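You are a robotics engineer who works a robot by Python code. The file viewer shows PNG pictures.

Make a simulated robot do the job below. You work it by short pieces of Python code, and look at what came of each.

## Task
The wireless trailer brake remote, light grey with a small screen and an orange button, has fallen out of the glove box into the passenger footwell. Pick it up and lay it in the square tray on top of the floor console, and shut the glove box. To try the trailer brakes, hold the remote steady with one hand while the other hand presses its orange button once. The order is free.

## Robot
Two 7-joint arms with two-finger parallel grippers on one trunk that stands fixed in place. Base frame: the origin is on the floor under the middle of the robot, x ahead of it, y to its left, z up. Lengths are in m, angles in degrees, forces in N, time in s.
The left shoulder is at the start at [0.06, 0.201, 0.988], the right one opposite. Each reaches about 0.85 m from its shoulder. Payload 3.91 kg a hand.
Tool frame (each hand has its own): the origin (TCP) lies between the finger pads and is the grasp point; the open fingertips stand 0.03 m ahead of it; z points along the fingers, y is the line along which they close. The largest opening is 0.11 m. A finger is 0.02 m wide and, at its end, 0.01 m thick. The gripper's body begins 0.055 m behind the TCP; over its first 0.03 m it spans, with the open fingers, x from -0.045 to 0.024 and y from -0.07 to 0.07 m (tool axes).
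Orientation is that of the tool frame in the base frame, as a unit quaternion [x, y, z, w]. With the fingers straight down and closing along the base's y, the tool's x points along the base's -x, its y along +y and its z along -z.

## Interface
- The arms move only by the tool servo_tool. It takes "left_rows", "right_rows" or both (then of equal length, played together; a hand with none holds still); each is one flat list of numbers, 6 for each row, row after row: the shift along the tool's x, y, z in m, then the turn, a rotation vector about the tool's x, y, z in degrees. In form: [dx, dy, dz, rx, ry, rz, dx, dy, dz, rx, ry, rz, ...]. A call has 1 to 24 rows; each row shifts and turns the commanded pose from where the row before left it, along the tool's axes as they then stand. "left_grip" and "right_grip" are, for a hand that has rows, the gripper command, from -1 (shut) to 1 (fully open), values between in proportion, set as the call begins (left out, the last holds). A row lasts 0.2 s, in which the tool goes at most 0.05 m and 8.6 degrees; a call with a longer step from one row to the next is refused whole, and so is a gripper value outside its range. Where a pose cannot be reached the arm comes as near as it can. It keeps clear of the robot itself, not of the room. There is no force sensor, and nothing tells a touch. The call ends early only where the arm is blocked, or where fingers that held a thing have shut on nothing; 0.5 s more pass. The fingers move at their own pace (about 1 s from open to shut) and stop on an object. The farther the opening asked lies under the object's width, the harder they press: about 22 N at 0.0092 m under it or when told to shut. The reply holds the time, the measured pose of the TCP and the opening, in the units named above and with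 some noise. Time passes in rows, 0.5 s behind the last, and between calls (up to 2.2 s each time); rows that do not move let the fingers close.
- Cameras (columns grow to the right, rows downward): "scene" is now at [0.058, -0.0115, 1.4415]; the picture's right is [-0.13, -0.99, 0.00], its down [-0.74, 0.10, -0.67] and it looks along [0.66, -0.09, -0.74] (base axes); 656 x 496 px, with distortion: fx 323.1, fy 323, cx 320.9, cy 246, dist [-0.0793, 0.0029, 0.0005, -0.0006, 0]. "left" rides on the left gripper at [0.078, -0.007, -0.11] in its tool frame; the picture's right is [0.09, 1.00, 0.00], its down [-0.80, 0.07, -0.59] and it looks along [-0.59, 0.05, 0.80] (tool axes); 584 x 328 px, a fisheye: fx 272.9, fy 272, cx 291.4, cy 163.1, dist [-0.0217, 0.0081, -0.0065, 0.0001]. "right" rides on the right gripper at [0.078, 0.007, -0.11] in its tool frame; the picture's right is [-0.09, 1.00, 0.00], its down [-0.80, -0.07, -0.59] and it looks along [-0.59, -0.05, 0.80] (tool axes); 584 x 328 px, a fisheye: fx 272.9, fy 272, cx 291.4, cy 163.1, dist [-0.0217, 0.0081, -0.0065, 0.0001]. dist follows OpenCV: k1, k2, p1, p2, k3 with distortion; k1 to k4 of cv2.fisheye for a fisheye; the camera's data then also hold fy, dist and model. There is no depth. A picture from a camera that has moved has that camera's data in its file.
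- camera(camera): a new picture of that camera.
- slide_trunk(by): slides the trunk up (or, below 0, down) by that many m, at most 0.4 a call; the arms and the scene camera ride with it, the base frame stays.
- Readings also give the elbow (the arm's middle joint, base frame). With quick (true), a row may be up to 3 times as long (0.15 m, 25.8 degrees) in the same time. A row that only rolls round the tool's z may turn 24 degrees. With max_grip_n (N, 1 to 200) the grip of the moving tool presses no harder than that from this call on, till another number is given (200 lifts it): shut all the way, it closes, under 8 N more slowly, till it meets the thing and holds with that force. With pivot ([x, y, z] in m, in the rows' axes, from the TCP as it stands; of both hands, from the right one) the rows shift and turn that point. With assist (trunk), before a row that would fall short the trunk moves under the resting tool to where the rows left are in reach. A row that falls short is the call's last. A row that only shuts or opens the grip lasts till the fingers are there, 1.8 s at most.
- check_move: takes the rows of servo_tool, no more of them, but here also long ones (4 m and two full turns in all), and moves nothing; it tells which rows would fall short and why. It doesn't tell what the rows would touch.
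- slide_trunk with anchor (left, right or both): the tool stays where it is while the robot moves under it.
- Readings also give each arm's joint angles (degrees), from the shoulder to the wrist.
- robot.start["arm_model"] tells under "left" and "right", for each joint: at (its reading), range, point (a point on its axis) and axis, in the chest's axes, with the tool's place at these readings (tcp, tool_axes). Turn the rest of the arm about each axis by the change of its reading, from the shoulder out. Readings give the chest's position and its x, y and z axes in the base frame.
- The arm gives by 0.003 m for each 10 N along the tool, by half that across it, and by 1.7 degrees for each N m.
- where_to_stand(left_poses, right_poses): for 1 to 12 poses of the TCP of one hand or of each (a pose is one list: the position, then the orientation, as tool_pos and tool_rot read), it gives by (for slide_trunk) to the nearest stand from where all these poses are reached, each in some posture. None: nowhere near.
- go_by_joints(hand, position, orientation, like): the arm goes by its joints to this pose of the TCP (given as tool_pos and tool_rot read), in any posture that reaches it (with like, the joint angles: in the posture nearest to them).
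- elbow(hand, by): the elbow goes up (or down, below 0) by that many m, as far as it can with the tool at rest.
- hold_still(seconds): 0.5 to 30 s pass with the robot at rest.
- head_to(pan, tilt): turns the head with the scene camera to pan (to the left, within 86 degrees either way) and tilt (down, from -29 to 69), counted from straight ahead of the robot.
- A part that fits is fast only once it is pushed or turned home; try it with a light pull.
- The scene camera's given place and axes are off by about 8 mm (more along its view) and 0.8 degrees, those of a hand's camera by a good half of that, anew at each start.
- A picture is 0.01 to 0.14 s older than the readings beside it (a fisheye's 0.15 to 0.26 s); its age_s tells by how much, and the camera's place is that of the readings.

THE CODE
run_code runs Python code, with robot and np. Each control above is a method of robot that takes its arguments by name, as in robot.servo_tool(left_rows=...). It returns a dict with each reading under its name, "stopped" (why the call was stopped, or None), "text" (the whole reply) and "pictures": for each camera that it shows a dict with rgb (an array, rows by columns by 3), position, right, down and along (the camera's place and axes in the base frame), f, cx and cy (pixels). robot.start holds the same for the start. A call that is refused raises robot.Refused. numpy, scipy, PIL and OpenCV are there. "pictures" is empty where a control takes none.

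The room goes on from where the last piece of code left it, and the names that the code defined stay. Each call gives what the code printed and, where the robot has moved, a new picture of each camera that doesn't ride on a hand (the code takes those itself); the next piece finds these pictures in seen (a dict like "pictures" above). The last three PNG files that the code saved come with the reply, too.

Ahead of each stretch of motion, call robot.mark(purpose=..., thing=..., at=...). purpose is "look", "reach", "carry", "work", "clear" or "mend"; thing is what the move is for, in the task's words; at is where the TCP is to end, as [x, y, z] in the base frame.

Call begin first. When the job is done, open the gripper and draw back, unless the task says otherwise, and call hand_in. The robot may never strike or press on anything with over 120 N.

Request:
begin()

```text
The code runs in /workdir/runs/start0.
t: 0.0
left_tool_pos: [0.4952, 0.1398, 1.0015]
left_tool_rot: [0.0, 1.0, 0.0, 0.0]
left_gripper_width: 0.11
left_joint angles: [-16.5, 28.6, 0.9, 82.5, -20.2, 76.0, 23.5]
left_elbow: [0.2159, 0.2591, 1.2823]
right_tool_pos: [0.4685, -0.2428, 0.9725]
right_tool_rot: [0.0, 1.0, 0.0, 0.0]
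right_gripper_width: 0.1103
right_joint angles: [-16.1, 21.3, -16.1, 92.5, -15.4, 68.0, 7.0]
right_elbow: [0.1766, -0.2768, 1.2968]
trunk travel left (down, up): [-0.432, 0.158]
chest position: [0.0031, -0.0009, 0.987]
chest axes: [[1.0, 0.0, -0.002], [0.0, 1.0, 0.0002], [0.002, -0.0002, 1.0]]
head pan, tilt: [-7.5, 48.0]
at 0 s; pictures: scene
```

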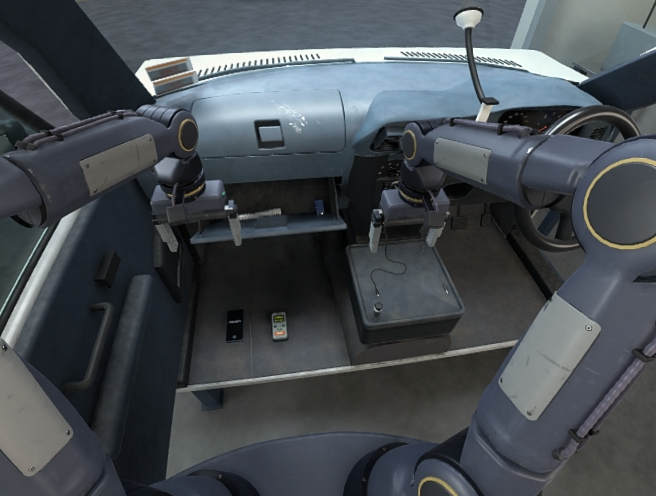

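```python
import numpy as np, cv2
from PIL import Image
print(robot.start.keys())
print({k:v for k,v in robot.start.items() if k not in('pictures',)})
p=robot.start['pictures']['scene']
print({k:v for k,v in p.items() if k!='rgb'})
S0=p
def save(p,name,box=None,s=2):
    im=Image.fromarray(p['rgb'] if isinstance(p,dict) else p)
    if box: im=im.crop(box)
    im=im.resize((int(im.width*s),int(im.height*s)),Image.BICUBIC); im.save(name)
save(p,'s.png',(150,130,490,400),4)
L0=robot.camera(camera='left')['pictures']['left']; R0=robot.camera(camera='right')['pictures']['right']
print({k:v for k,v in L0.items() if k!='rgb'})
save(L0,'l.png');save(R0,'r.png')
```

```text
dict_keys(['stopped', 'text', 't', 'left_tool_pos', 'left_tool_rot', 'left_gripper_width', 'left_joint angles', 'left_elbow', 'right_tool_pos', 'right_tool_rot', 'right_gripper_width', 'right_joint angles', 'right_elbow', 'trunk travel left (down, up)', 'chest position', 'chest axes', 'head pan, tilt', 'pictures', 'arm_model'])
{'stopped': None, 'text': 't: 0.0\nleft_tool_pos: [0.4952, 0.1398, 1.0015]\nleft_tool_rot: [0.0, 1.0, 0.0, 0.0]\nleft_gripper_width: 0.11\nleft_joint angles: [-16.5, 28.6, 0.9, 82.5, -20.2, 76.0, 23.5]\nleft_elbow: [0.2159, 0.2591, 1.2823]\nright_tool_pos: [0.4685, -0.2428, 0.9725]\nright_tool_rot: [0.0, 1.0, 0.0, 0.0]\nright_gripper_width: 0.1103\nright_joint angles: [-16.1, 21.3, -16.1, 92.5, -15.4, 68.0, 7.0]\nright_elbow: [0.1766, -0.2768, 1.2968]\ntrunk travel left (down, up): [-0.432, 0.158]\nchest position: [0.0031, -0.0009, 0.987]\nchest axes: [[1.0, 0.0, -0.002], [0.0, 1.0, 0.0002], [0.002, -0.0002, 1.0]]\nhead pan, tilt: [-7.5, 48.0]', 't': 0.0, 'left_tool_pos': [0.4952, 0.1398, 1.0015], 'left_tool_rot': [0.0, 1.0, 0.0, 0.0], 'left_gripper_width': 0.11, 'left_joint angles': [-16.5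, 28.6, 0.9, 82.5, -20.2, 76.0, 23.5], 'left_elbow': [0.2159, 0.2591, 1.2823], 'right_tool_pos': [0.4685, -0.2428, 0.9725], 'right_tool_rot': [0.0, 1.0, 0.0, 0.0], 'right_gripper_width': 0.1103, 'right_joint angles': [-16.1, 21.3, -16.1, 92.5, -15.4, 68.0, 7.0], 'right_elbow': [0.1766, -0.2768, 1.2968], 'trunk travel left (down, up)': [-0.432, 0.158], 'chest position': [0.0031, -0.0009, 0.987], 'chest axes': [[1.0, 0.0, -0.002], [0.0, 1.0, 0.0002], [0.002, -0.0002, 1.0]], 'head pan, tilt': [-7.5, 48.0], 'arm_model': {'left': {'at': [-16.5, 28.56, 0.94, 82.52, -20.2, 75.98, 23.5], 'range': [[-129.0, 129.0], [-84.0, 118.0], [-147.0, 147.0], [2.0, 152.0], [-164.0, 164.0], [-115.0, 115.0], [-172.0, 172.0]], 'point': [[0.0584, 0.1464, -0.1509], [0.0581, 0.2016, 0.0003], [0.1044, 0.2192, 0.0888], [0.2124, 0.2604, 0.2952], [0.3013, 0.2217, 0.2713], [0.4902, 0.1396, 0.2204], [0.4904, 0.1396, 0.1504]], 'axis': [[-0.0018, 0.3431, 0.9393], [0.2847, 0.9006, -0.3284], [-0.4566, -0.1738, -0.8725], [0.2985, 0.894, -0.3343], [-0.8904, 0.3869, 0.2397], [0.3987, 0.9171, 0.001], [-0.0028, 0.0002, 1.0]], 'slides': [False, False, False, False, False, False, False], 'tcp': [0.4908, 0.1396, 0.0154], 'tool_axes': [[-1.0, 0.0, -0.0028], [0.0, 1.0, -0.0002], [0.0028, -0.0002, -1.0]]}, 'right': {'at': [-16.09, 21.33, -16.07, 92.55, -15.41, 67.95, 6.98], 'range': [[-129.0, 129.0], [-84.0, 118.0], [-147.0, 147.0], [2.0, 152.0], [-164.0, 164.0], [-115.0, 115.0], [-172.0, 172.0]], 'point': [[0.0584, -0.1461, -0.1508], [0.0581, -0.2012, 0.0004], [0.0933, -0.224, 0.0927], [0.1756, -0.2771, 0.3081], [0.2675, -0.2659, 0.2709], [0.4629, -0.2419, 0.1918], [0.4631, -0.2419, 0.1218]], 'axis': [[0.0018, 0.3427, -0.9395], [-0.2777, 0.9027, 0.3288], [0.3476, -0.2246, 0.9103], [-0.0189, 0.969, 0.2463], [0.9211, 0.1127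, -0.3727], [-0.1216, 0.9926, -0.0002], [0.0029, 0.0001, -1.0]], 'slides': [False, False, False, False, False, False, False], 'tcp': [0.4635, -0.2419, -0.0132], 'tool_axes': [[-1.0, 0.0, -0.0029], [0.0, 1.0, 0.0001], [0.0029, 0.0001, -1.0]]}}}
{'position': array([ 0.058 , -0.0115,  1.4415]), 'right': array([-1.307e-01, -9.914e-01,  1.000e-04]), 'down': array([-0.7379,  0.0973, -0.6678]), 'along': array([ 0.6621, -0.0874, -0.7443]), 'f': 323.1, 'cx': 320.9, 'cy': 246.0, 'fy': 323.0, 'dist': array([-0.0793,  0.0029,  0.0005, -0.0006,  0.    ]), 'model': 'radial', 'age_s': 0.121}
{'position': array([0.4162, 0.1322, 1.1107]), 'right': array([-0.0879,  0.9961,  0.0011]), 'down': array([0.8016, 0.07  , 0.5937]), 'along': array([ 0.5914,  0.053 , -0.8046]), 'f': 272.9, 'cx': 291.4, 'cy': 163.1, 'fy': 272.0, 'dist': array([-0.0217,  0.0081, -0.0065,  0.0001]), 'model': 'fisheye', 'age_s': 0.211}
at 0 s; pictures: s.png, l.png, r.png
```

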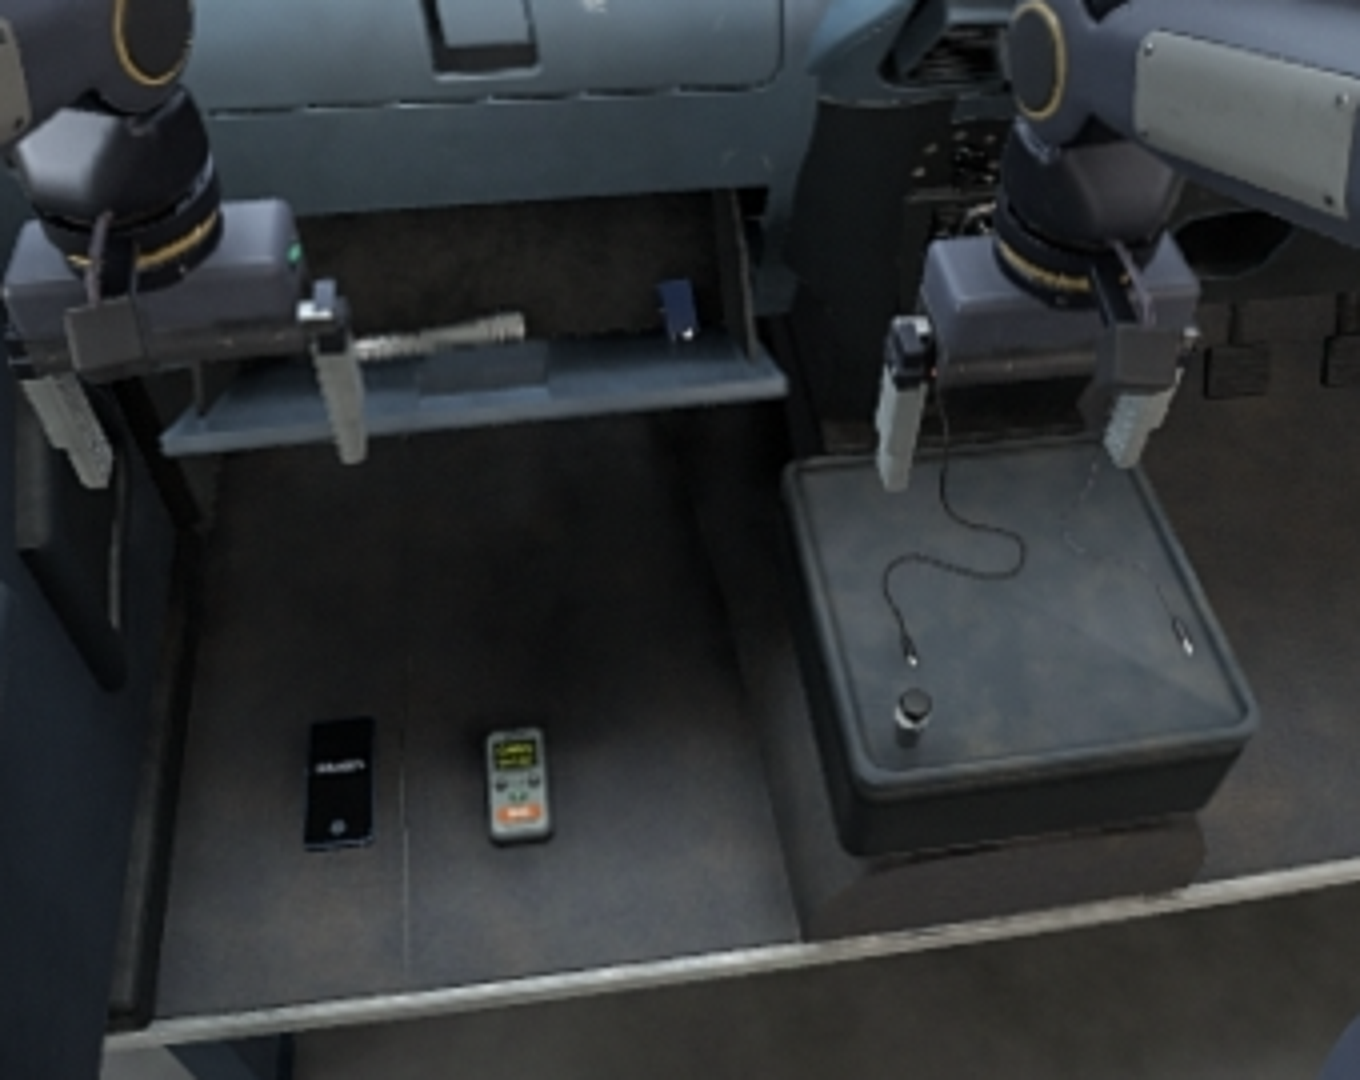

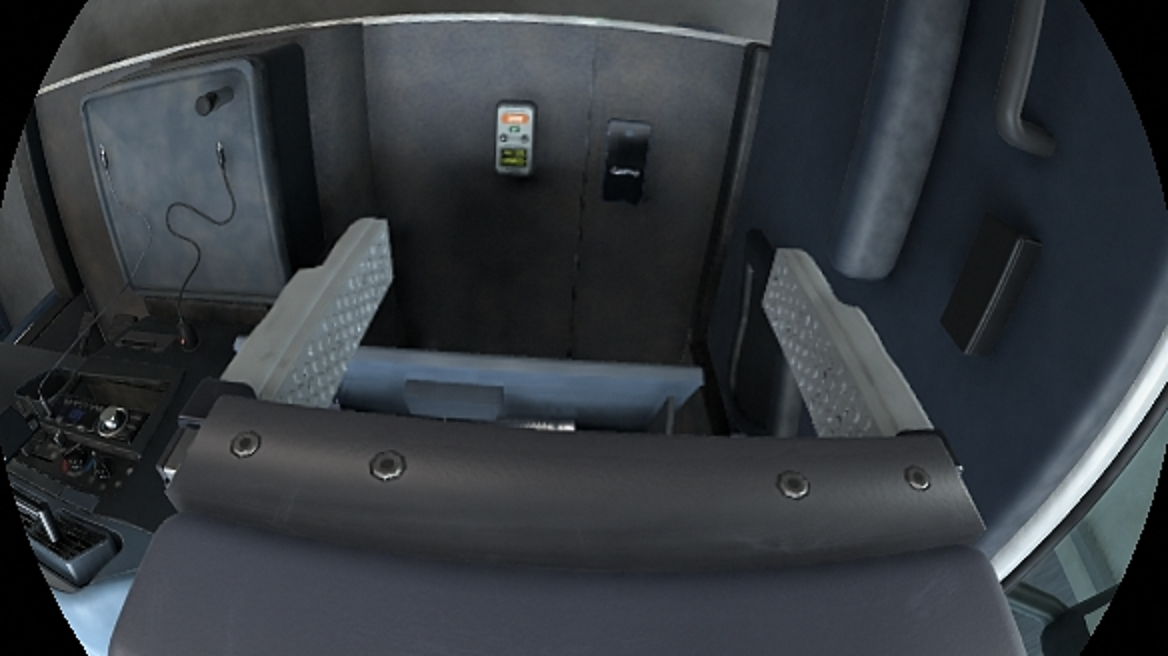

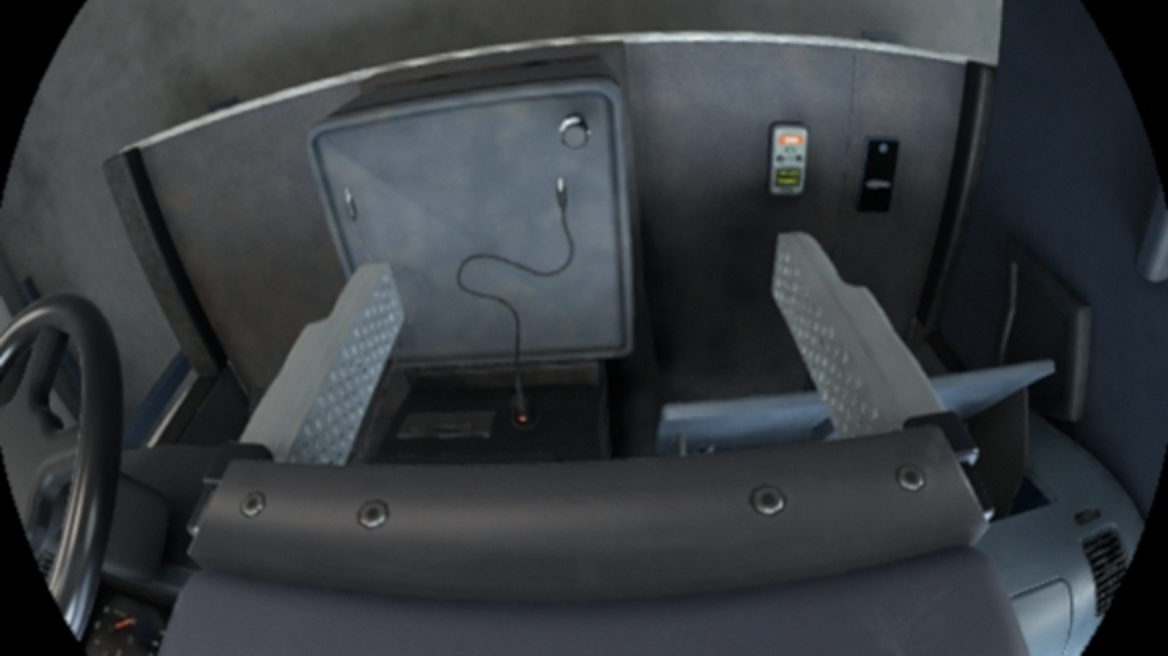

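```python
from scipy.spatial.transform import Rotation as Rot
from scipy.optimize import least_squares
from PIL import ImageDraw
def Kof(p): return np.array([[p['f'],0,p['cx']],[0,p.get('fy',p['f']),p['cy']],[0,0,1.]])
def Rof(p): return np.array([p['right'],p['down'],p['along']]).T
def ray(p,u,v):
    pt=np.array([[[u,v]]],float)
    if p['model']=='fisheye':
        x=(u-p['cx'])/p['f'];y=(v-p['cy'])/p['fy'];td=np.hypot(x,y);th=td;k=p['dist']
        for i in range(30): th=td/(1+k[0]*th**2+k[1]*th**4+k[2]*th**6+k[3]*th**8)
        d=np.array([np.sin(th)*x/td,np.sin(th)*y/td,np.cos(th)])
    else:
        x,y=cv2.undistortPoints(pt,Kof(p),np.array(p['dist']))[0,0]; d=np.array([x,y,1])
    d=Rof(p)@d
    return np.array(p['position']),d/np.linalg.norm(d)
def proj(p,X):
    X=np.atleast_2d(np.array(X,float)); c=(X-p['position'])@Rof(p)
    if p['model']=='fisheye':
        r=np.hypot(c[:,0],c[:,1]);th=np.arctan2(r,c[:,2]);k=p['dist']
        td=th*(1+k[0]*th**2+k[1]*th**4+k[2]*th**6+k[3]*th**8)
        return np.c_[p['cx']+p['f']*td*c[:,0]/r,p['cy']+p['fy']*td*c[:,1]/r]
    return cv2.projectPoints(c,np.zeros(3),np.zeros(3),Kof(p),np.array(p['dist']))[0][:,0]
def tri(*obs):
    A=np.zeros((3,3));b=np.zeros(3);rs=[]
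    for p,u,v in obs:
        o,d=ray(p,u,v);M=np.eye(3)-np.outer(d,d);A+=M;b+=M@o;rs.append((o,M))
    X=np.linalg.solve(A,b)
    return X.round(4),[round(float(np.linalg.norm(M@(X-o))),4) for o,M in rs]
def onz(p,u,v,z):
    o,d=ray(p,u,v);return (o+d*(z-o[2])/d[2]).round(4)
def crop(p,box,s,gam=1.0,step=10):
    a=p['rgb'] if isinstance(p,dict) else p
    a=(255*(a/255.)**gam).astype(np.uint8)
    im=Image.fromarray(a).crop(box);im=im.resize((int(im.width*s),int(im.height*s)),Image.BICUBIC)
    d=ImageDraw.Draw(im)
    for u in range((box[0]//step+1)*step,box[2],step):
        x=(u-box[0]+.5)*s;d.line([x,0,x,6],fill='yellow');d.text((x-8,7),str(u),fill='yellow')
    for v in range((box[1]//step+1)*step,box[3],step):
        y=(v-box[1]+.5)*s;d.line([0,y,6,y],fill='yellow');d.text((8,y-5),str(v),fill='yellow')
    return im
def side(ims,name):
    W=sum(i.width for i in ims);H=max(i.height for i in ims);o=Image.new('RGB',(W,H));x=0
    for i in ims:o.paste(i,(x,0));x+=i.width
    o.save(name)
side([crop(S0,(260,300,300,350),11),crop(L0,(238,44,278,94),11),crop(R0,(375,54,415,104),11)],'a.png')
crop(S0,(170,140,380,260),7,0.6).save('b.png')
side([crop(L0,(100,150,380,240),5,0.6,20)],'c.png')
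def orange(p,box):
    a=p['rgb'].astype(float)[box[1]:box[3],box[0]:box[2]]
    m=np.clip(a[...,0]-a[...,2]-40,0,None)*(a[...,0]>a[...,1]+15)
    v,u=np.mgrid[box[1]:box[3],box[0]:box[2]]
    return (m*u).sum()/m.sum(),(m*v).sum()/m.sum()
o=[(S0,*orange(S0,(260,300,300,350))),(L0,*orange(L0,(238,44,278,94))),(R0,*orange(R0,(375,54,415,104)))]
print([x[1:] for x in o],tri(*o),tri(*o[1:]))
```

```text
[(np.float64(279.3388888888889), np.float64(332.8097222222222)), (np.float64(256.74819277108435), np.float64(58.716265060240964)), (np.float64(394.8499594484996), np.float64(69.37631792376318))] (array([0.6228, 0.0567, 0.3412]), [0.0126, 0.0063, 0.0068]) (array([0.6214, 0.0509, 0.3375]), [0.001, 0.001])
at 0 s; pictures: a.png, b.png, c.png
```

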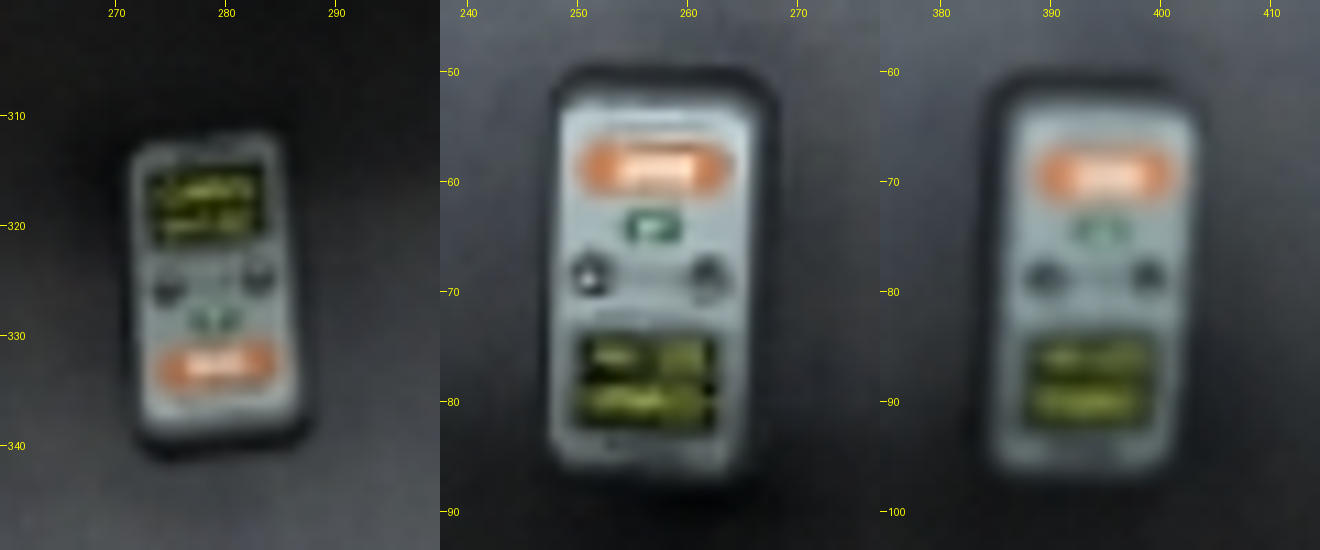

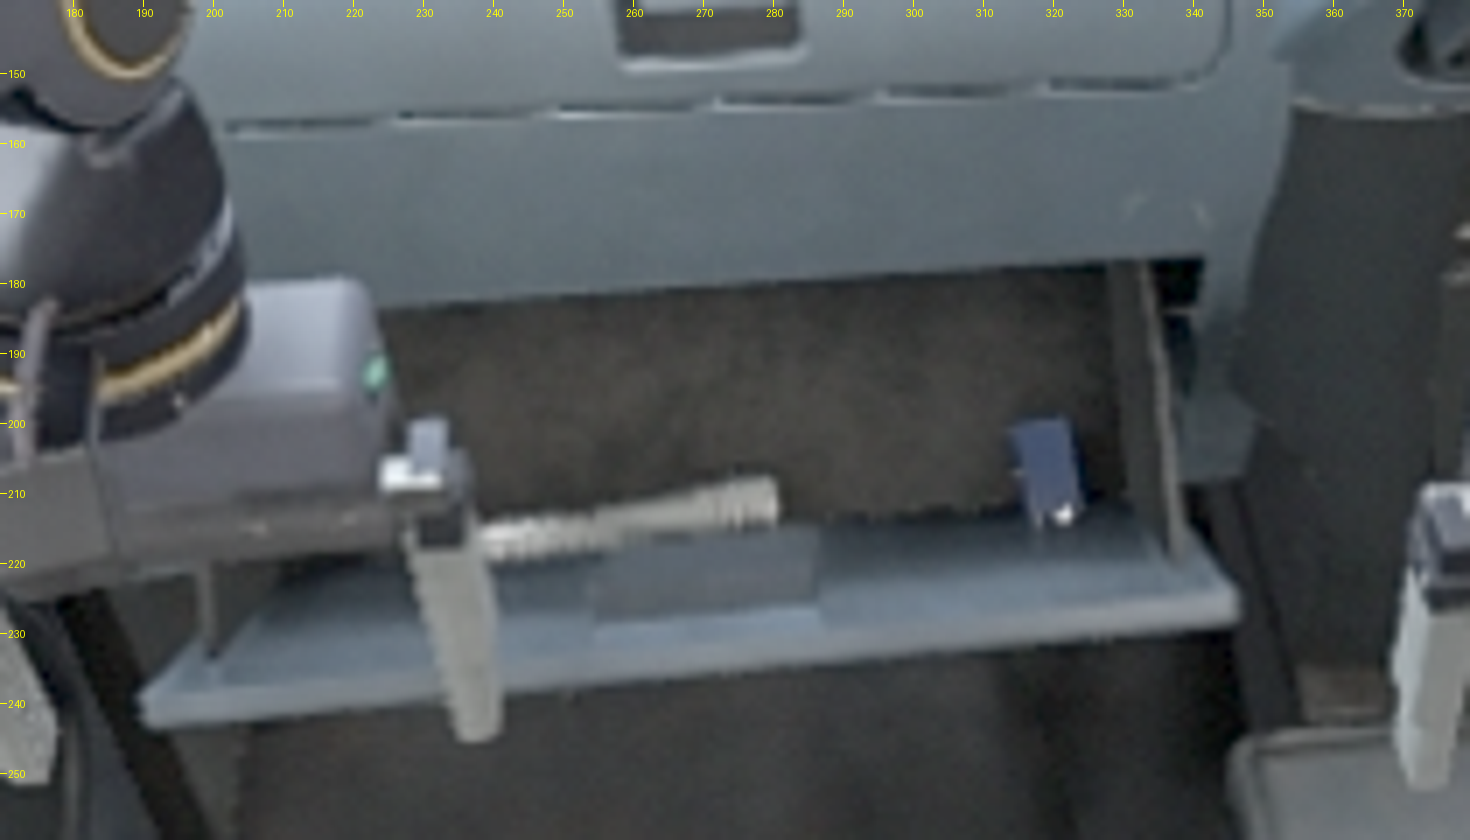

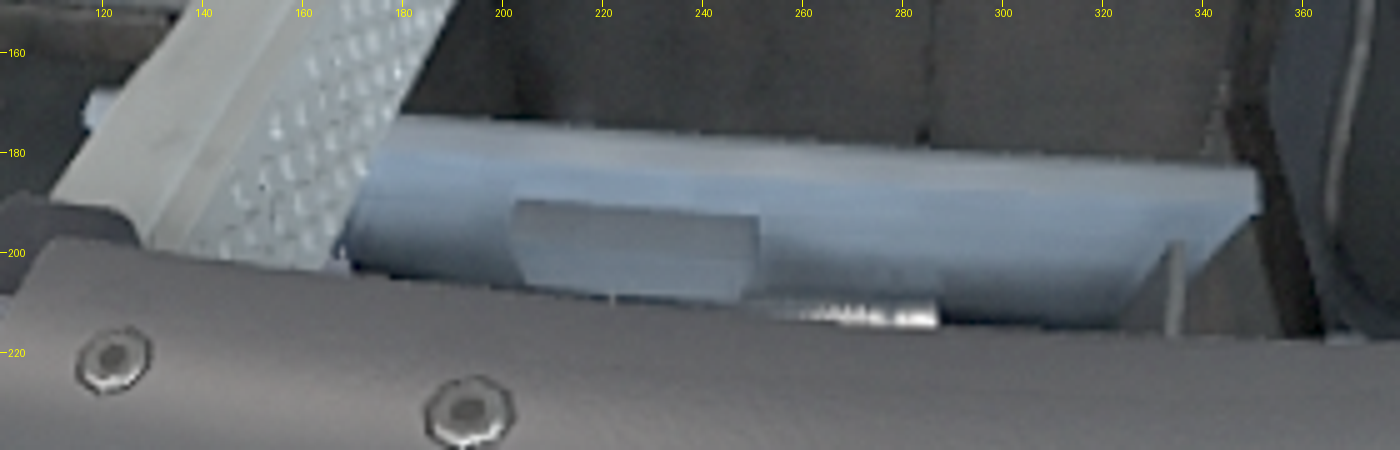

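```python
crop(S0,(335,215,475,375),7,0.7).save('a.png')
side([crop(L0,(20,10,170,190),4.5,0.7),crop(R0,(145,15,335,225),4,0.7)],'b.png')
crop(R0,(310,150,584,328),5.3,0.6).save('c.png')
```

```text
at 0 s; pictures: a.png, b.png, c.png
```

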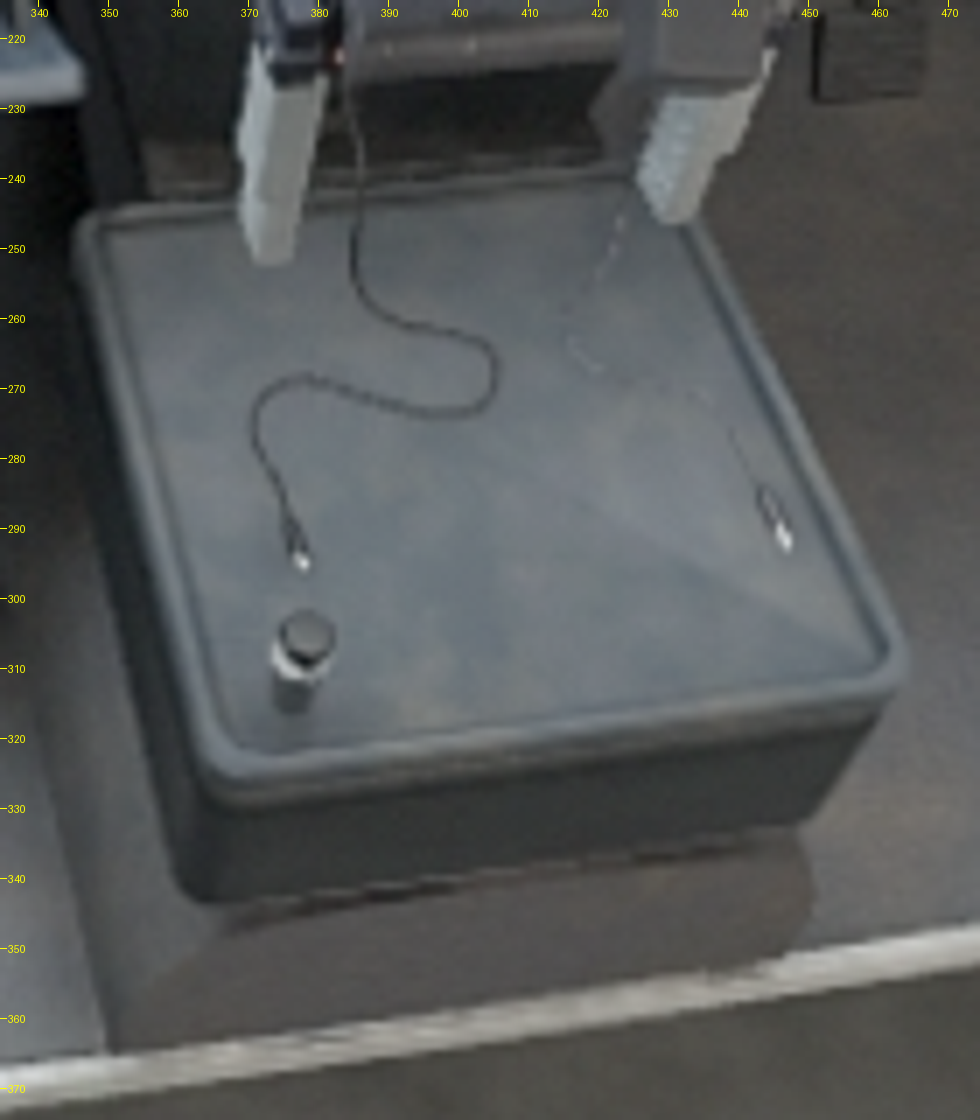

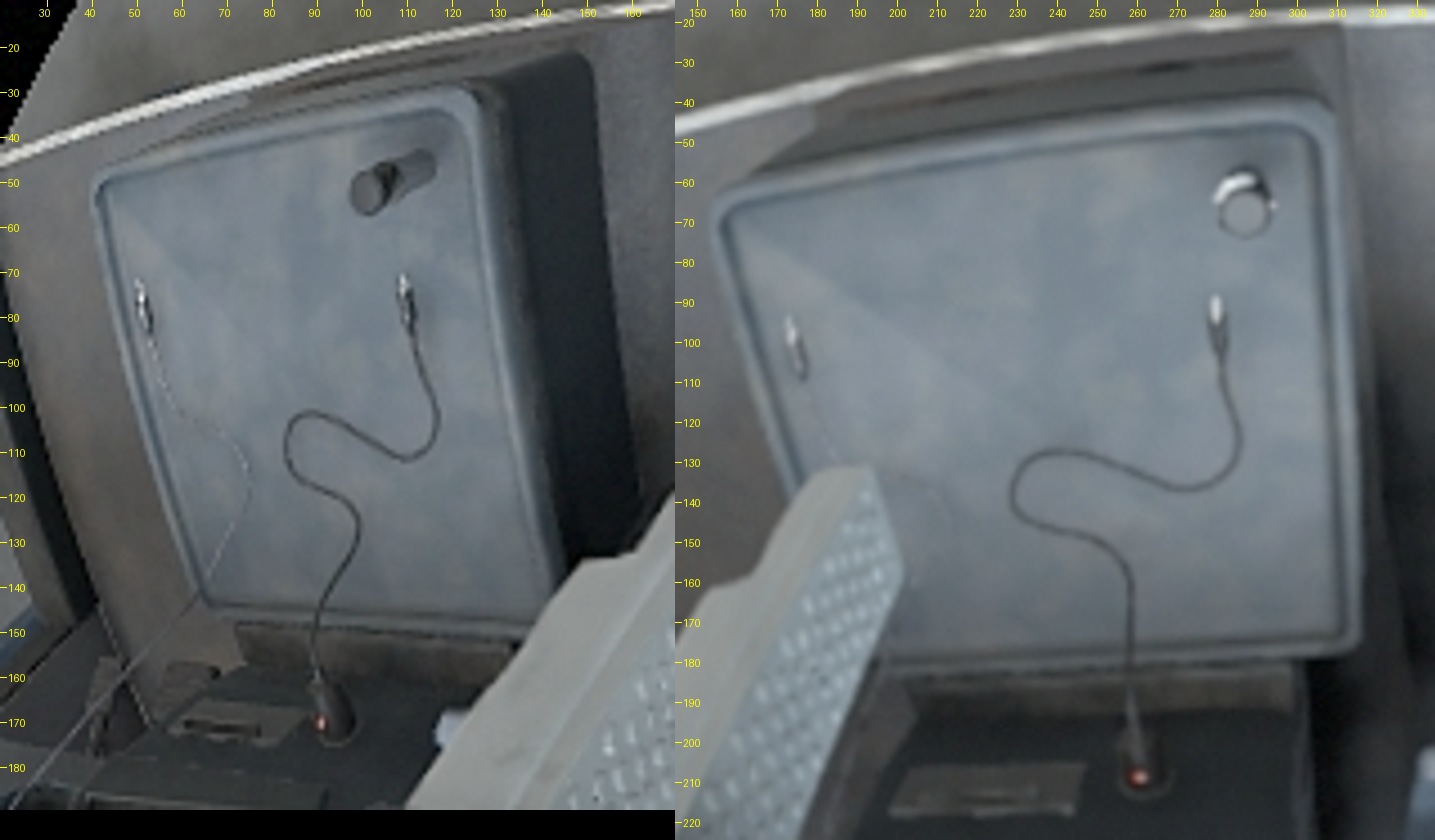

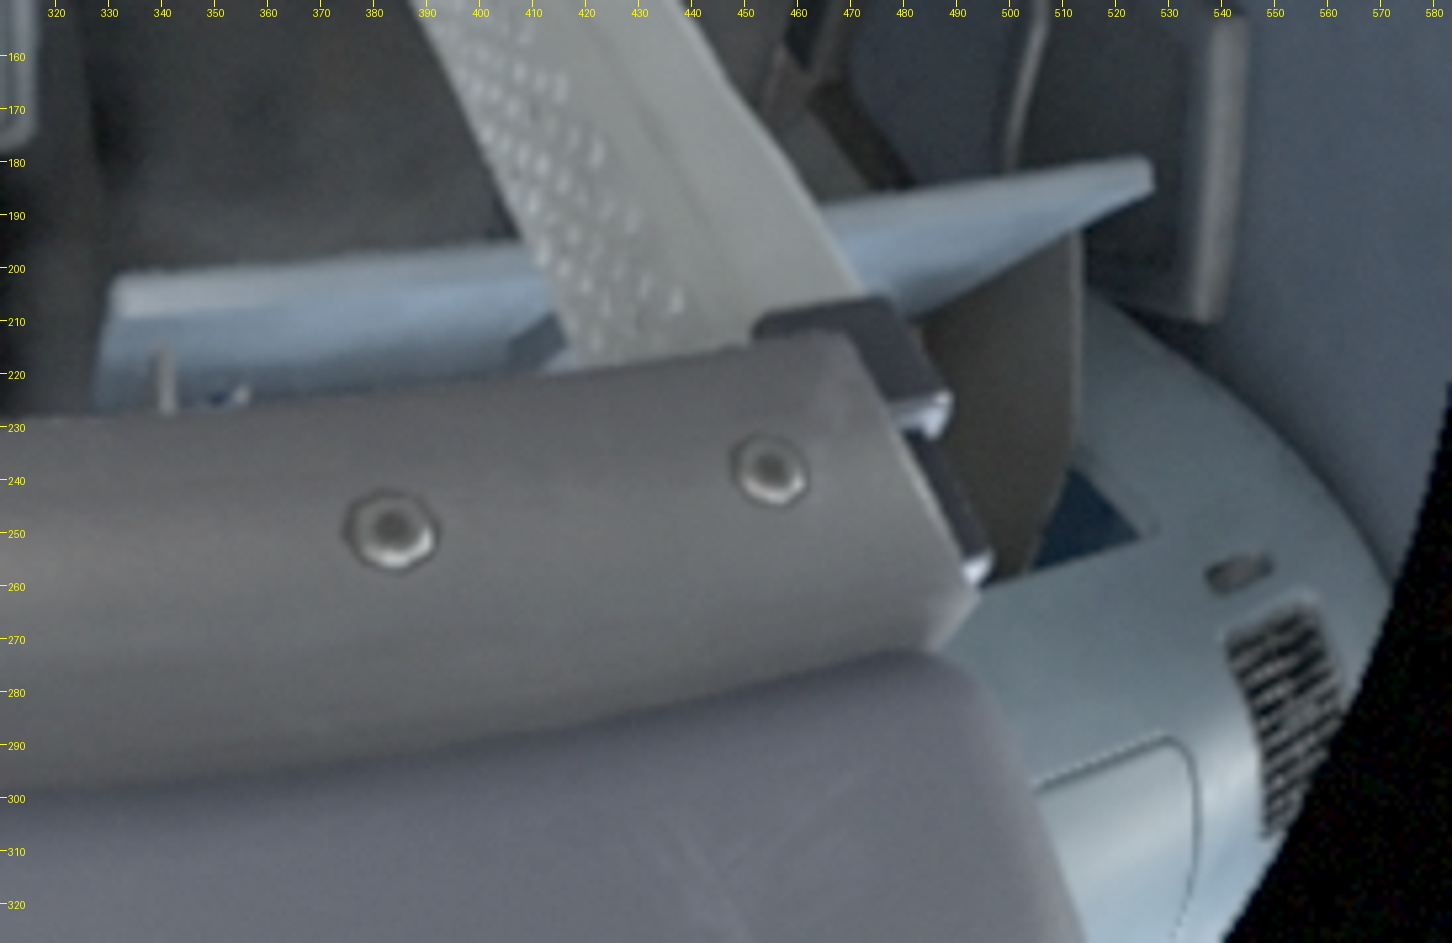

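```python
S0['cam']='scene';L0['cam']='left';R0['cam']='right'
OBS={
'orange':[(S0,279.3,332.8),(L0,256.7,58.7),(R0,394.85,69.4)],
'bA':[(S0,274.7,325.8),(L0,261.9,68.6),(R0,398.8,78.5)],
'bB':[(S0,282.9,324.7),(L0,251,68.3),(R0,389.5,78.6)],
'screen':[(S0,278.2,318.2),(L0,256.2,78.2),(R0,393.3,88.0)],
'plug1':[(S0,377.6,294.6),(L0,109.3,72.8),(R0,279.8,91.6)],
'plug2':[(S0,446.3,291.3),(L0,50.5,74),(R0,173.5,97)],
'cyl':[(S0,378.2,305.3),(L0,101.5,52.3),(R0,286.7,67.5)],
'led':[(S0,382.8,222.5),(L0,91,170),(R0,260.7,208.4)],
'lidLi':[(S0,189.5,239),(L0,351,191.5),(R0,527,185)],
'lidLo':[(S0,190.5,243.5),(L0,350.5,183.3),(R0,525.5,179)],
'lidRo':[(S0,346,228.5),(L0,118,167.5),(R0,331,201.3)],
'lidRi':[(S0,346,224),(L0,116,173.5),(R0,330.5,209.5)],
'trayNR':[(S0,461.5,308),(L0,41.5,51),(R0,156,66)],
'trayFL':[(S0,348,246.5),(R0,312.5,174.5)],
'latchL':[(S0,254,229),(L0,251,192.5)],
'latchR':[(S0,286.5,226),(L0,202.5,189.3),(R0,414,208.5)][:2],
'cheekL':[(S0,199.5,233),(L0,334.8,197.5),(R0,512.5,193)],
'cheekR':[(S0,337.5,219.5),(R0,340.3,215)],
}
CORR={c:np.zeros(6) for c in('scene','left','right')}
def fix(p,c=None):
    c=CORR[p['cam']] if c is None else c
    R=Rof(p);q=dict(p);q['position']=p['position']+R@c[:3];R2=R@Rot.from_rotvec(c[3:]).as_matrix()
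    q['right'],q['down'],q['along']=R2.T;return q
KNOWN=[]
def BA(verbose=True):
    names=list(OBS);cams=list(CORR)
    x0=np.r_[np.zeros(18),np.concatenate([tri(*OBS[n])[0] for n in names])]
    sig=np.r_[[.005,.005,.008],[np.radians(.5)]*3,([.003]*3+[np.radians(.3)]*3)*2]
    def res(x):
        r=[x[:18]/sig];cache={}
        def g(p):
            if id(p) not in cache: i=cams.index(p['cam']);cache[id(p)]=fix(p,x[6*i:6*i+6])
            return cache[id(p)]
        for j,n in enumerate(names):
            for p,u,v in OBS[n]: r.append((proj(g(p),x[18+3*j:21+3*j])[0]-[u,v])/0.6)
        for X,p,u,v,s in KNOWN: r.append((proj(g(p),X)[0]-[u,v])/s)
        return np.concatenate(r)
    s=least_squares(res,x0,loss='soft_l1',f_scale=2,x_scale=0.01)
    for i,c in enumerate(cams):CORR[c]=s.x[6*i:6*i+6]
    C=np.sqrt(np.diag(np.linalg.inv(s.jac.T@s.jac)))
    P={n:s.x[18+3*j:21+3*j] for j,n in enumerate(names)}
    if verbose:
        for c in cams:print(c,CORR[c][:3].round(4),np.degrees(CORR[c][3:]).round(2))
        for j,n in enumerate(names):print(n,P[n].round(4),C[18+3*j:21+3*j].round(4),[round(float(np.linalg.norm(proj(fix(p),P[n])[0]-[u,v])),1) for p,u,v in OBS[n]])
        print([ (proj(fix(p),X)[0]-[u,v]).round(1).tolist() for X,p,u,v,s in KNOWN])
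    return P
P=BA()
def overlay(p,pts,box,s,gam=.8):
    im=crop(p,box,s,gam);d=ImageDraw.Draw(im)
    for u,v in proj(p,pts):
        x=(u-box[0]+.5)*s;y=(v-box[1]+.5)*s;d.ellipse([x-2,y-2,x+2,y+2],fill='red')
    return im
def tips(pos,q,w):
    R=Rot.from_quat(q).as_matrix()
    return np.array([np.array(pos)+R@[x,sy*(w/2+t),.03] for sy in(-1,1) for t in(0,.01) for x in(-.01,.01)])
st=robot.start
TL=tips(st['left_tool_pos'],st['left_tool_rot'],.11);TR=tips(st['right_tool_pos'],st['right_tool_rot'],.11)
side([overlay(fix(S0),TL,(145,215,255,265),7),overlay(fix(S0),TR,(355,215,455,265),7)],'a.png')
side([overlay(fix(L0),TL,(150,90,220,170),9),overlay(fix(L0),TL,(360,100,430,180),9)],'b.png')
side([overlay(fix(R0),TR,(150,110,220,190),9),overlay(fix(R0),TR,(365,100,435,180),9)],'c.png')
```

```text
scene [0.0023 0.0022 0.0054] [-0.37  0.72  0.07]
left [ 0.001   0.002  -0.0019] [ 0.01 -0.05  0.22]
right [-0.0003 -0.001   0.0012] [-0.09  0.09 -0.4 ]
orange [0.6227 0.0518 0.3307] [0.0054 0.0039 0.0124] [0.2, 0.1, 0.1]
bA [0.6533 0.0678 0.3289] [0.0058 0.004  0.0126] [0.2, 0.1, 0.2]
bB [0.6526 0.0361 0.3323] [0.0057 0.0039 0.0125] [0.2, 0.1, 0.2]
screen [0.6849 0.0523 0.3283] [0.0062 0.004  0.0128] [0.2, 0.1, 0.2]
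plug1 [ 0.5802 -0.2734  0.5855] [0.0042 0.0041 0.0077] [0.2, 0.1, 0.0]
plug2 [ 0.5638 -0.4966  0.5833] [0.0047 0.0072 0.0092] [0.4, 0.2, 0.3]
cyl [ 0.5191 -0.2538  0.6281] [0.0035 0.0037 0.0068] [0.2, 0.2, 0.3]
led [ 0.7927 -0.3327  0.6862] [0.0066 0.0048 0.0068] [0.0, 0.0, 0.0]
lidLi [0.7317 0.2682 0.7578] [0.0064 0.0051 0.0066] [0.3, 0.3, 0.1]
lidLo [0.7233 0.2674 0.746 ] [0.0062 0.0051 0.0067] [0.1, 0.1, 0.0]
lidRo [ 0.7326 -0.1924  0.7374] [0.0052 0.0033 0.0055] [0.2, 0.1, 0.0]
lidRi [ 0.7406 -0.1941  0.7488] [0.0052 0.0033 0.0053] [0.4, 0.4, 0.5]
trayNR [ 0.4906 -0.5143  0.5896] [0.0041 0.0075 0.0093] [1.0, 0.6, 0.9]
trayFL [ 0.7838 -0.219   0.594 ] [0.0101 0.004  0.0123] [0.3, 0.2]
latchL [0.7782 0.0863 0.7263] [0.0099 0.0034 0.0102] [0.1, 0.0]
latchR [ 0.7855 -0.0141  0.7199] [0.008  0.0035 0.0082] [0.3, 0.2]
cheekL [0.7648 0.2464 0.7425] [0.0067 0.0049 0.0067] [0.5, 0.6, 0.3]
cheekR [ 0.7744 -0.1736  0.7352] [0.0082 0.0033 0.0078] [0.4, 0.3]
[]
at 0 s; pictures: a.png, b.png, c.png
```

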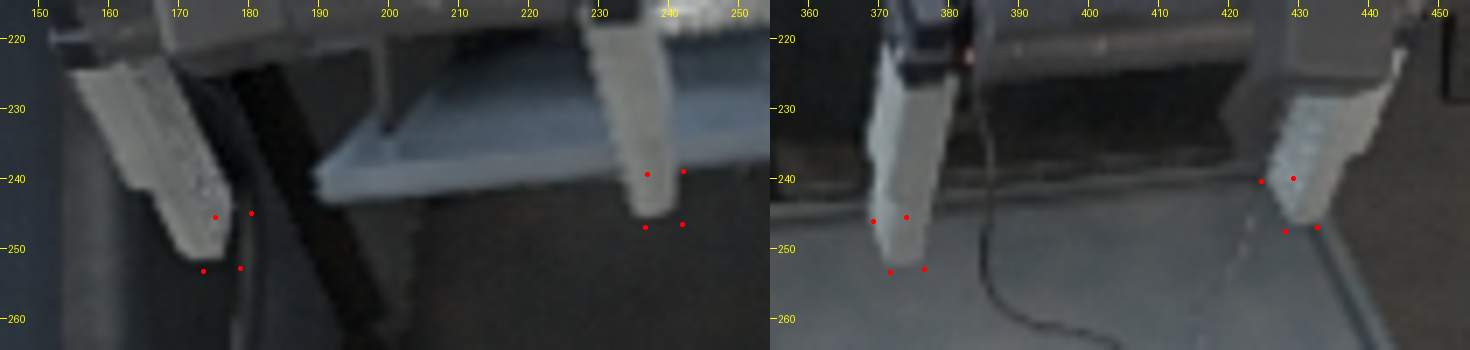

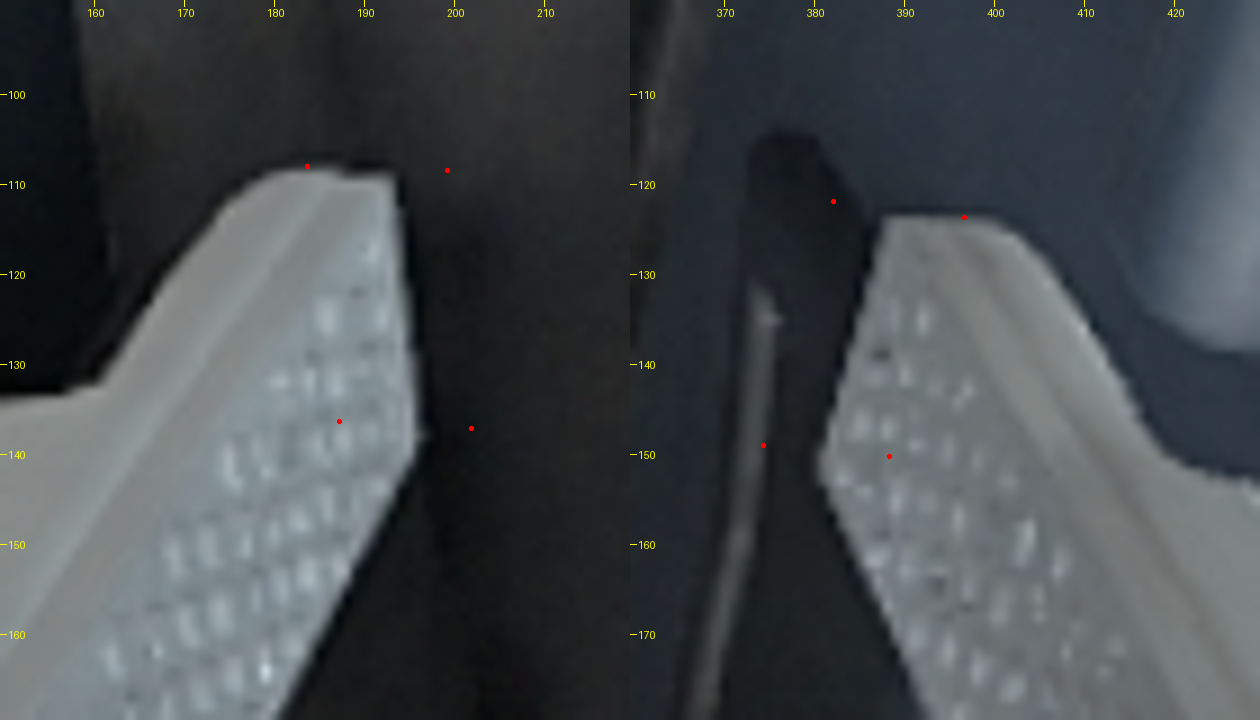

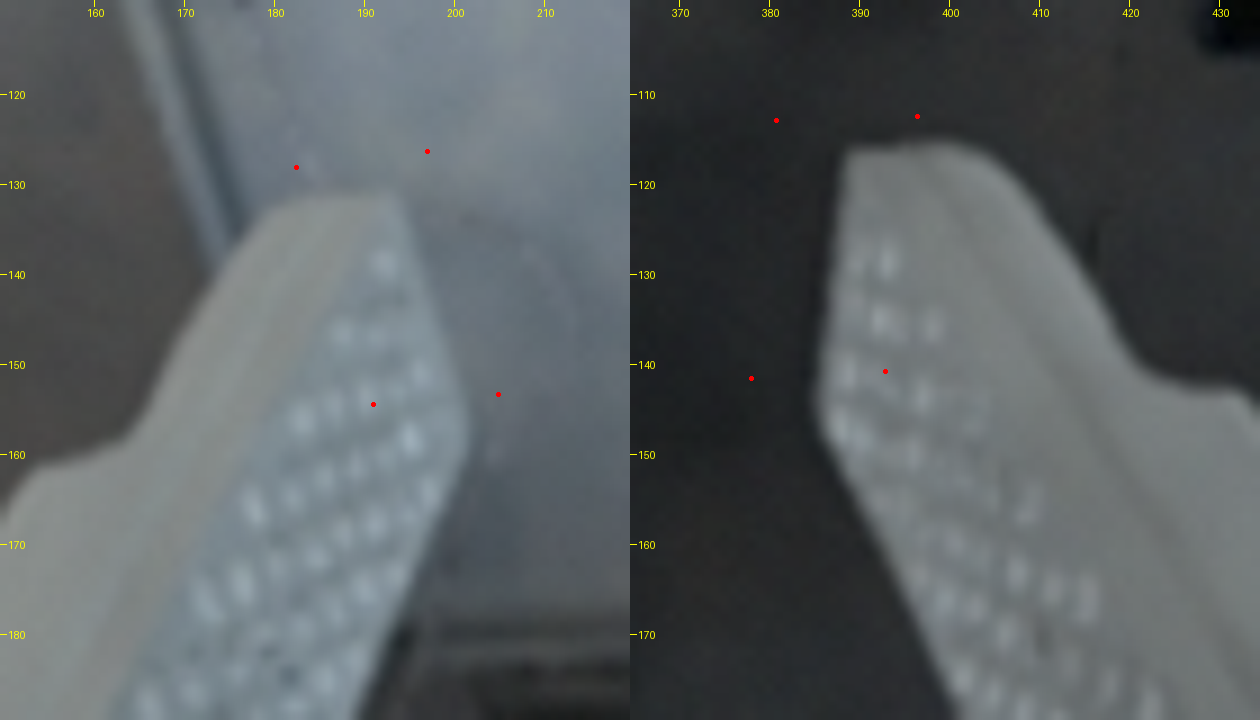

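```python
def T(pos,q,x): return np.array(pos)+Rot.from_quat(q).apply(x)
lp,lq,rp,rq=st['left_tool_pos'],st['left_tool_rot'],st['right_tool_pos'],st['right_tool_rot']
KNOWN[:]=[(T(lp,lq,[.01,.06,.03]),S0,173,251.4,1.),(T(lp,lq,[.01,-.06,.03]),S0,237.6,245.4,1.),
(T(rp,rq,[.01,.06,.03]),S0,373.3,252.3,1.),(T(rp,rq,[.01,-.06,.03]),S0,431.3,246.3,1.),
(T(lp,lq,[.01,-.055,.03]),L0,193.2,109,3),(T(lp,lq,[-.01,-.055,.03]),L0,196,139.5,3),(T(lp,lq,[.01,.055,.03]),L0,387.8,123.4,3),(T(lp,lq,[-.01,.055,.03]),L0,380.3,151.7,3),
(T(rp,rq,[.01,-.055,.03]),R0,193,130.3,3),(T(rp,rq,[-.01,-.055,.03]),R0,201.7,158.5,3),(T(rp,rq,[.01,.055,.03]),R0,388.4,116,3),(T(rp,rq,[-.01,.055,.03]),R0,385,146.3,3)]
P=BA()
def boxpts(x,y,z,n=(4,5,3)):
    g=np.array(np.meshgrid(np.linspace(*x,n[0]),np.linspace(*y,n[1]),np.linspace(*z,n[2]))).reshape(3,-1).T
    return g
def wire(im,p,box,s,pos,q,b,col):
    d=ImageDraw.Draw(im);c=boxpts(*b,n=(2,2,2));uv=(proj(p,T(pos,q,c))-box[:2]+.5)*s
    for i in range(8):
        for j in range(i):
            if (abs(c[i]-c[j])>1e-9).sum()==1:d.line([*uv[i],*uv[j]],fill=col)
ims=[]
for pos,q,box,sy in((lp,lq,(135,100,255,260),-1),(rp,rq,(355,105,475,265),1)):
    im=crop(S0,box,6,.7)
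    for b,col in((((-.045,.024),(-.07,.07),(-.085,-.055)),'red'),(((-.045,.03),(-.06,.06),(-.125,-.085)),'lime'),(((.065,.105),(sy*.007-.02,sy*.007+.02),(-.14,-.10)),'cyan')):
        wire(im,fix(S0),np.array(box),6,pos,q,b,col)
    ims.append(im)
side(ims,'a.png')
side([crop(S0,(135,100,255,260),6,.7),crop(S0,(355,105,475,265),6,.7)],'b.png')
def ony(p,u,v,y):
    o,d=ray(p,u,v);return (o+d*(y-o[1])/d[1]).round(4)
print('open top R',ony(fix(S0),341.5,176.5,-.193),'open top L',ony(fix(R0),525,250.5,.27))
for n,(u,v) in dict(a=(248.3,52.5),b=(266.3,53),c=(264.8,86.5),d=(247.3,85.7)).items():print(n,onz(fix(L0),u,v,P['screen'][2]))
print('phone',tri((fix(S0),234.5,336.5),(fix(R0),441.5,73.5)),tri((fix(S0),235,321.5),(fix(R0),439,91.5),(fix(L0),312,86)))
print('floor edge',onz(fix(S0),350,365,.31),onz(fix(S0),189,386,.31),onz(fix(S0),320,245,.31))
```

```text
scene [0.0052 0.0038 0.0124] [-0.47  0.63  0.04]
left [0.001  0.0003 0.0049] [ 0.13 -0.17  0.23]
right [-0.0014 -0.0038  0.0076] [-0.08  0.09 -0.39]
orange [0.6237 0.0505 0.3244] [0.004  0.0025 0.0088] [0.2, 0.1, 0.1]
bA [0.6544 0.0665 0.3226] [0.0043 0.0026 0.009 ] [0.2, 0.0, 0.2]
bB [0.6537 0.0348 0.326 ] [0.0042 0.0024 0.0089] [0.2, 0.1, 0.2]
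screen [0.6859 0.051  0.3221] [0.0046 0.0026 0.0092] [0.3, 0.2, 0.1]
plug1 [ 0.5814 -0.2745  0.5793] [0.0028 0.0022 0.0052] [0.2, 0.1, 0.1]
plug2 [ 0.5644 -0.4966  0.5785] [0.0034 0.0046 0.0068] [0.3, 0.1, 0.3]
cyl [ 0.5205 -0.2549  0.6219] [0.0022 0.0018 0.0044] [0.1, 0.2, 0.2]
led [ 0.794  -0.3338  0.6796] [0.0045 0.0028 0.0048] [0.1, 0.0, 0.0]
lidLi [0.7333 0.267  0.7511] [0.0046 0.0029 0.0049] [0.4, 0.4, 0.2]
lidLo [0.7249 0.2662 0.7393] [0.0045 0.0029 0.005 ] [0.2, 0.1, 0.0]
lidRo [ 0.7344 -0.1936  0.7304] [0.0032 0.0017 0.0036] [0.2, 0.2, 0.1]
lidRi [ 0.7424 -0.1953  0.7418] [0.0032 0.0017 0.0035] [0.3, 0.3, 0.4]
trayNR [ 0.4914 -0.5142  0.5849] [0.0029 0.0048 0.007 ] [1.1, 0.6, 0.9]
trayFL [ 0.7856 -0.2201  0.5868] [0.0089 0.0023 0.0109] [0.3, 0.2]
latchL [0.7818 0.0852 0.7174] [0.0086 0.0018 0.009 ] [0.1, 0.0]
latchR [ 0.7883 -0.0155  0.7118] [0.0065 0.0023 0.0069] [0.3, 0.2]
cheekL [0.7663 0.2452 0.7358] [0.0048 0.0027 0.0049] [0.4, 0.6, 0.3]
cheekR [ 0.7758 -0.1748  0.7284] [0.0068 0.0018 0.0066] [0.5, 0.3]
[[0.8, 0.3], [-0.0, 0.0], [0.6, -0.3], [-0.5, -0.2], [2.6, 0.5], [2.9, -0.2], [-1.4, 0.1], [-2.1, -0.0], [1.9, -0.6], [1.7, -1.0], [-2.1, -0.2], [-2.0, -0.9]]
open top R [ 0.8398 -0.193   0.8456] open top L [0.8531 0.27   0.8487]
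a [0.606  0.0245 0.3221]
b [0.6052 0.0771 0.3221]
c [0.7118 0.0777 0.3221]
d [0.7121 0.0239 0.3221]
phone (array([0.6339, 0.218 , 0.3178]), [0.0011, 0.0011]) (array([0.6999, 0.2203, 0.3134]), [0.0026, 0.0012, 0.002])
floor edge [ 0.4734 -0.1872  0.31  ] [0.4702 0.3699 0.31  ] [ 1.0472 -0.1597  0.31  ]
at 0 s; pictures: a.png, b.png
```

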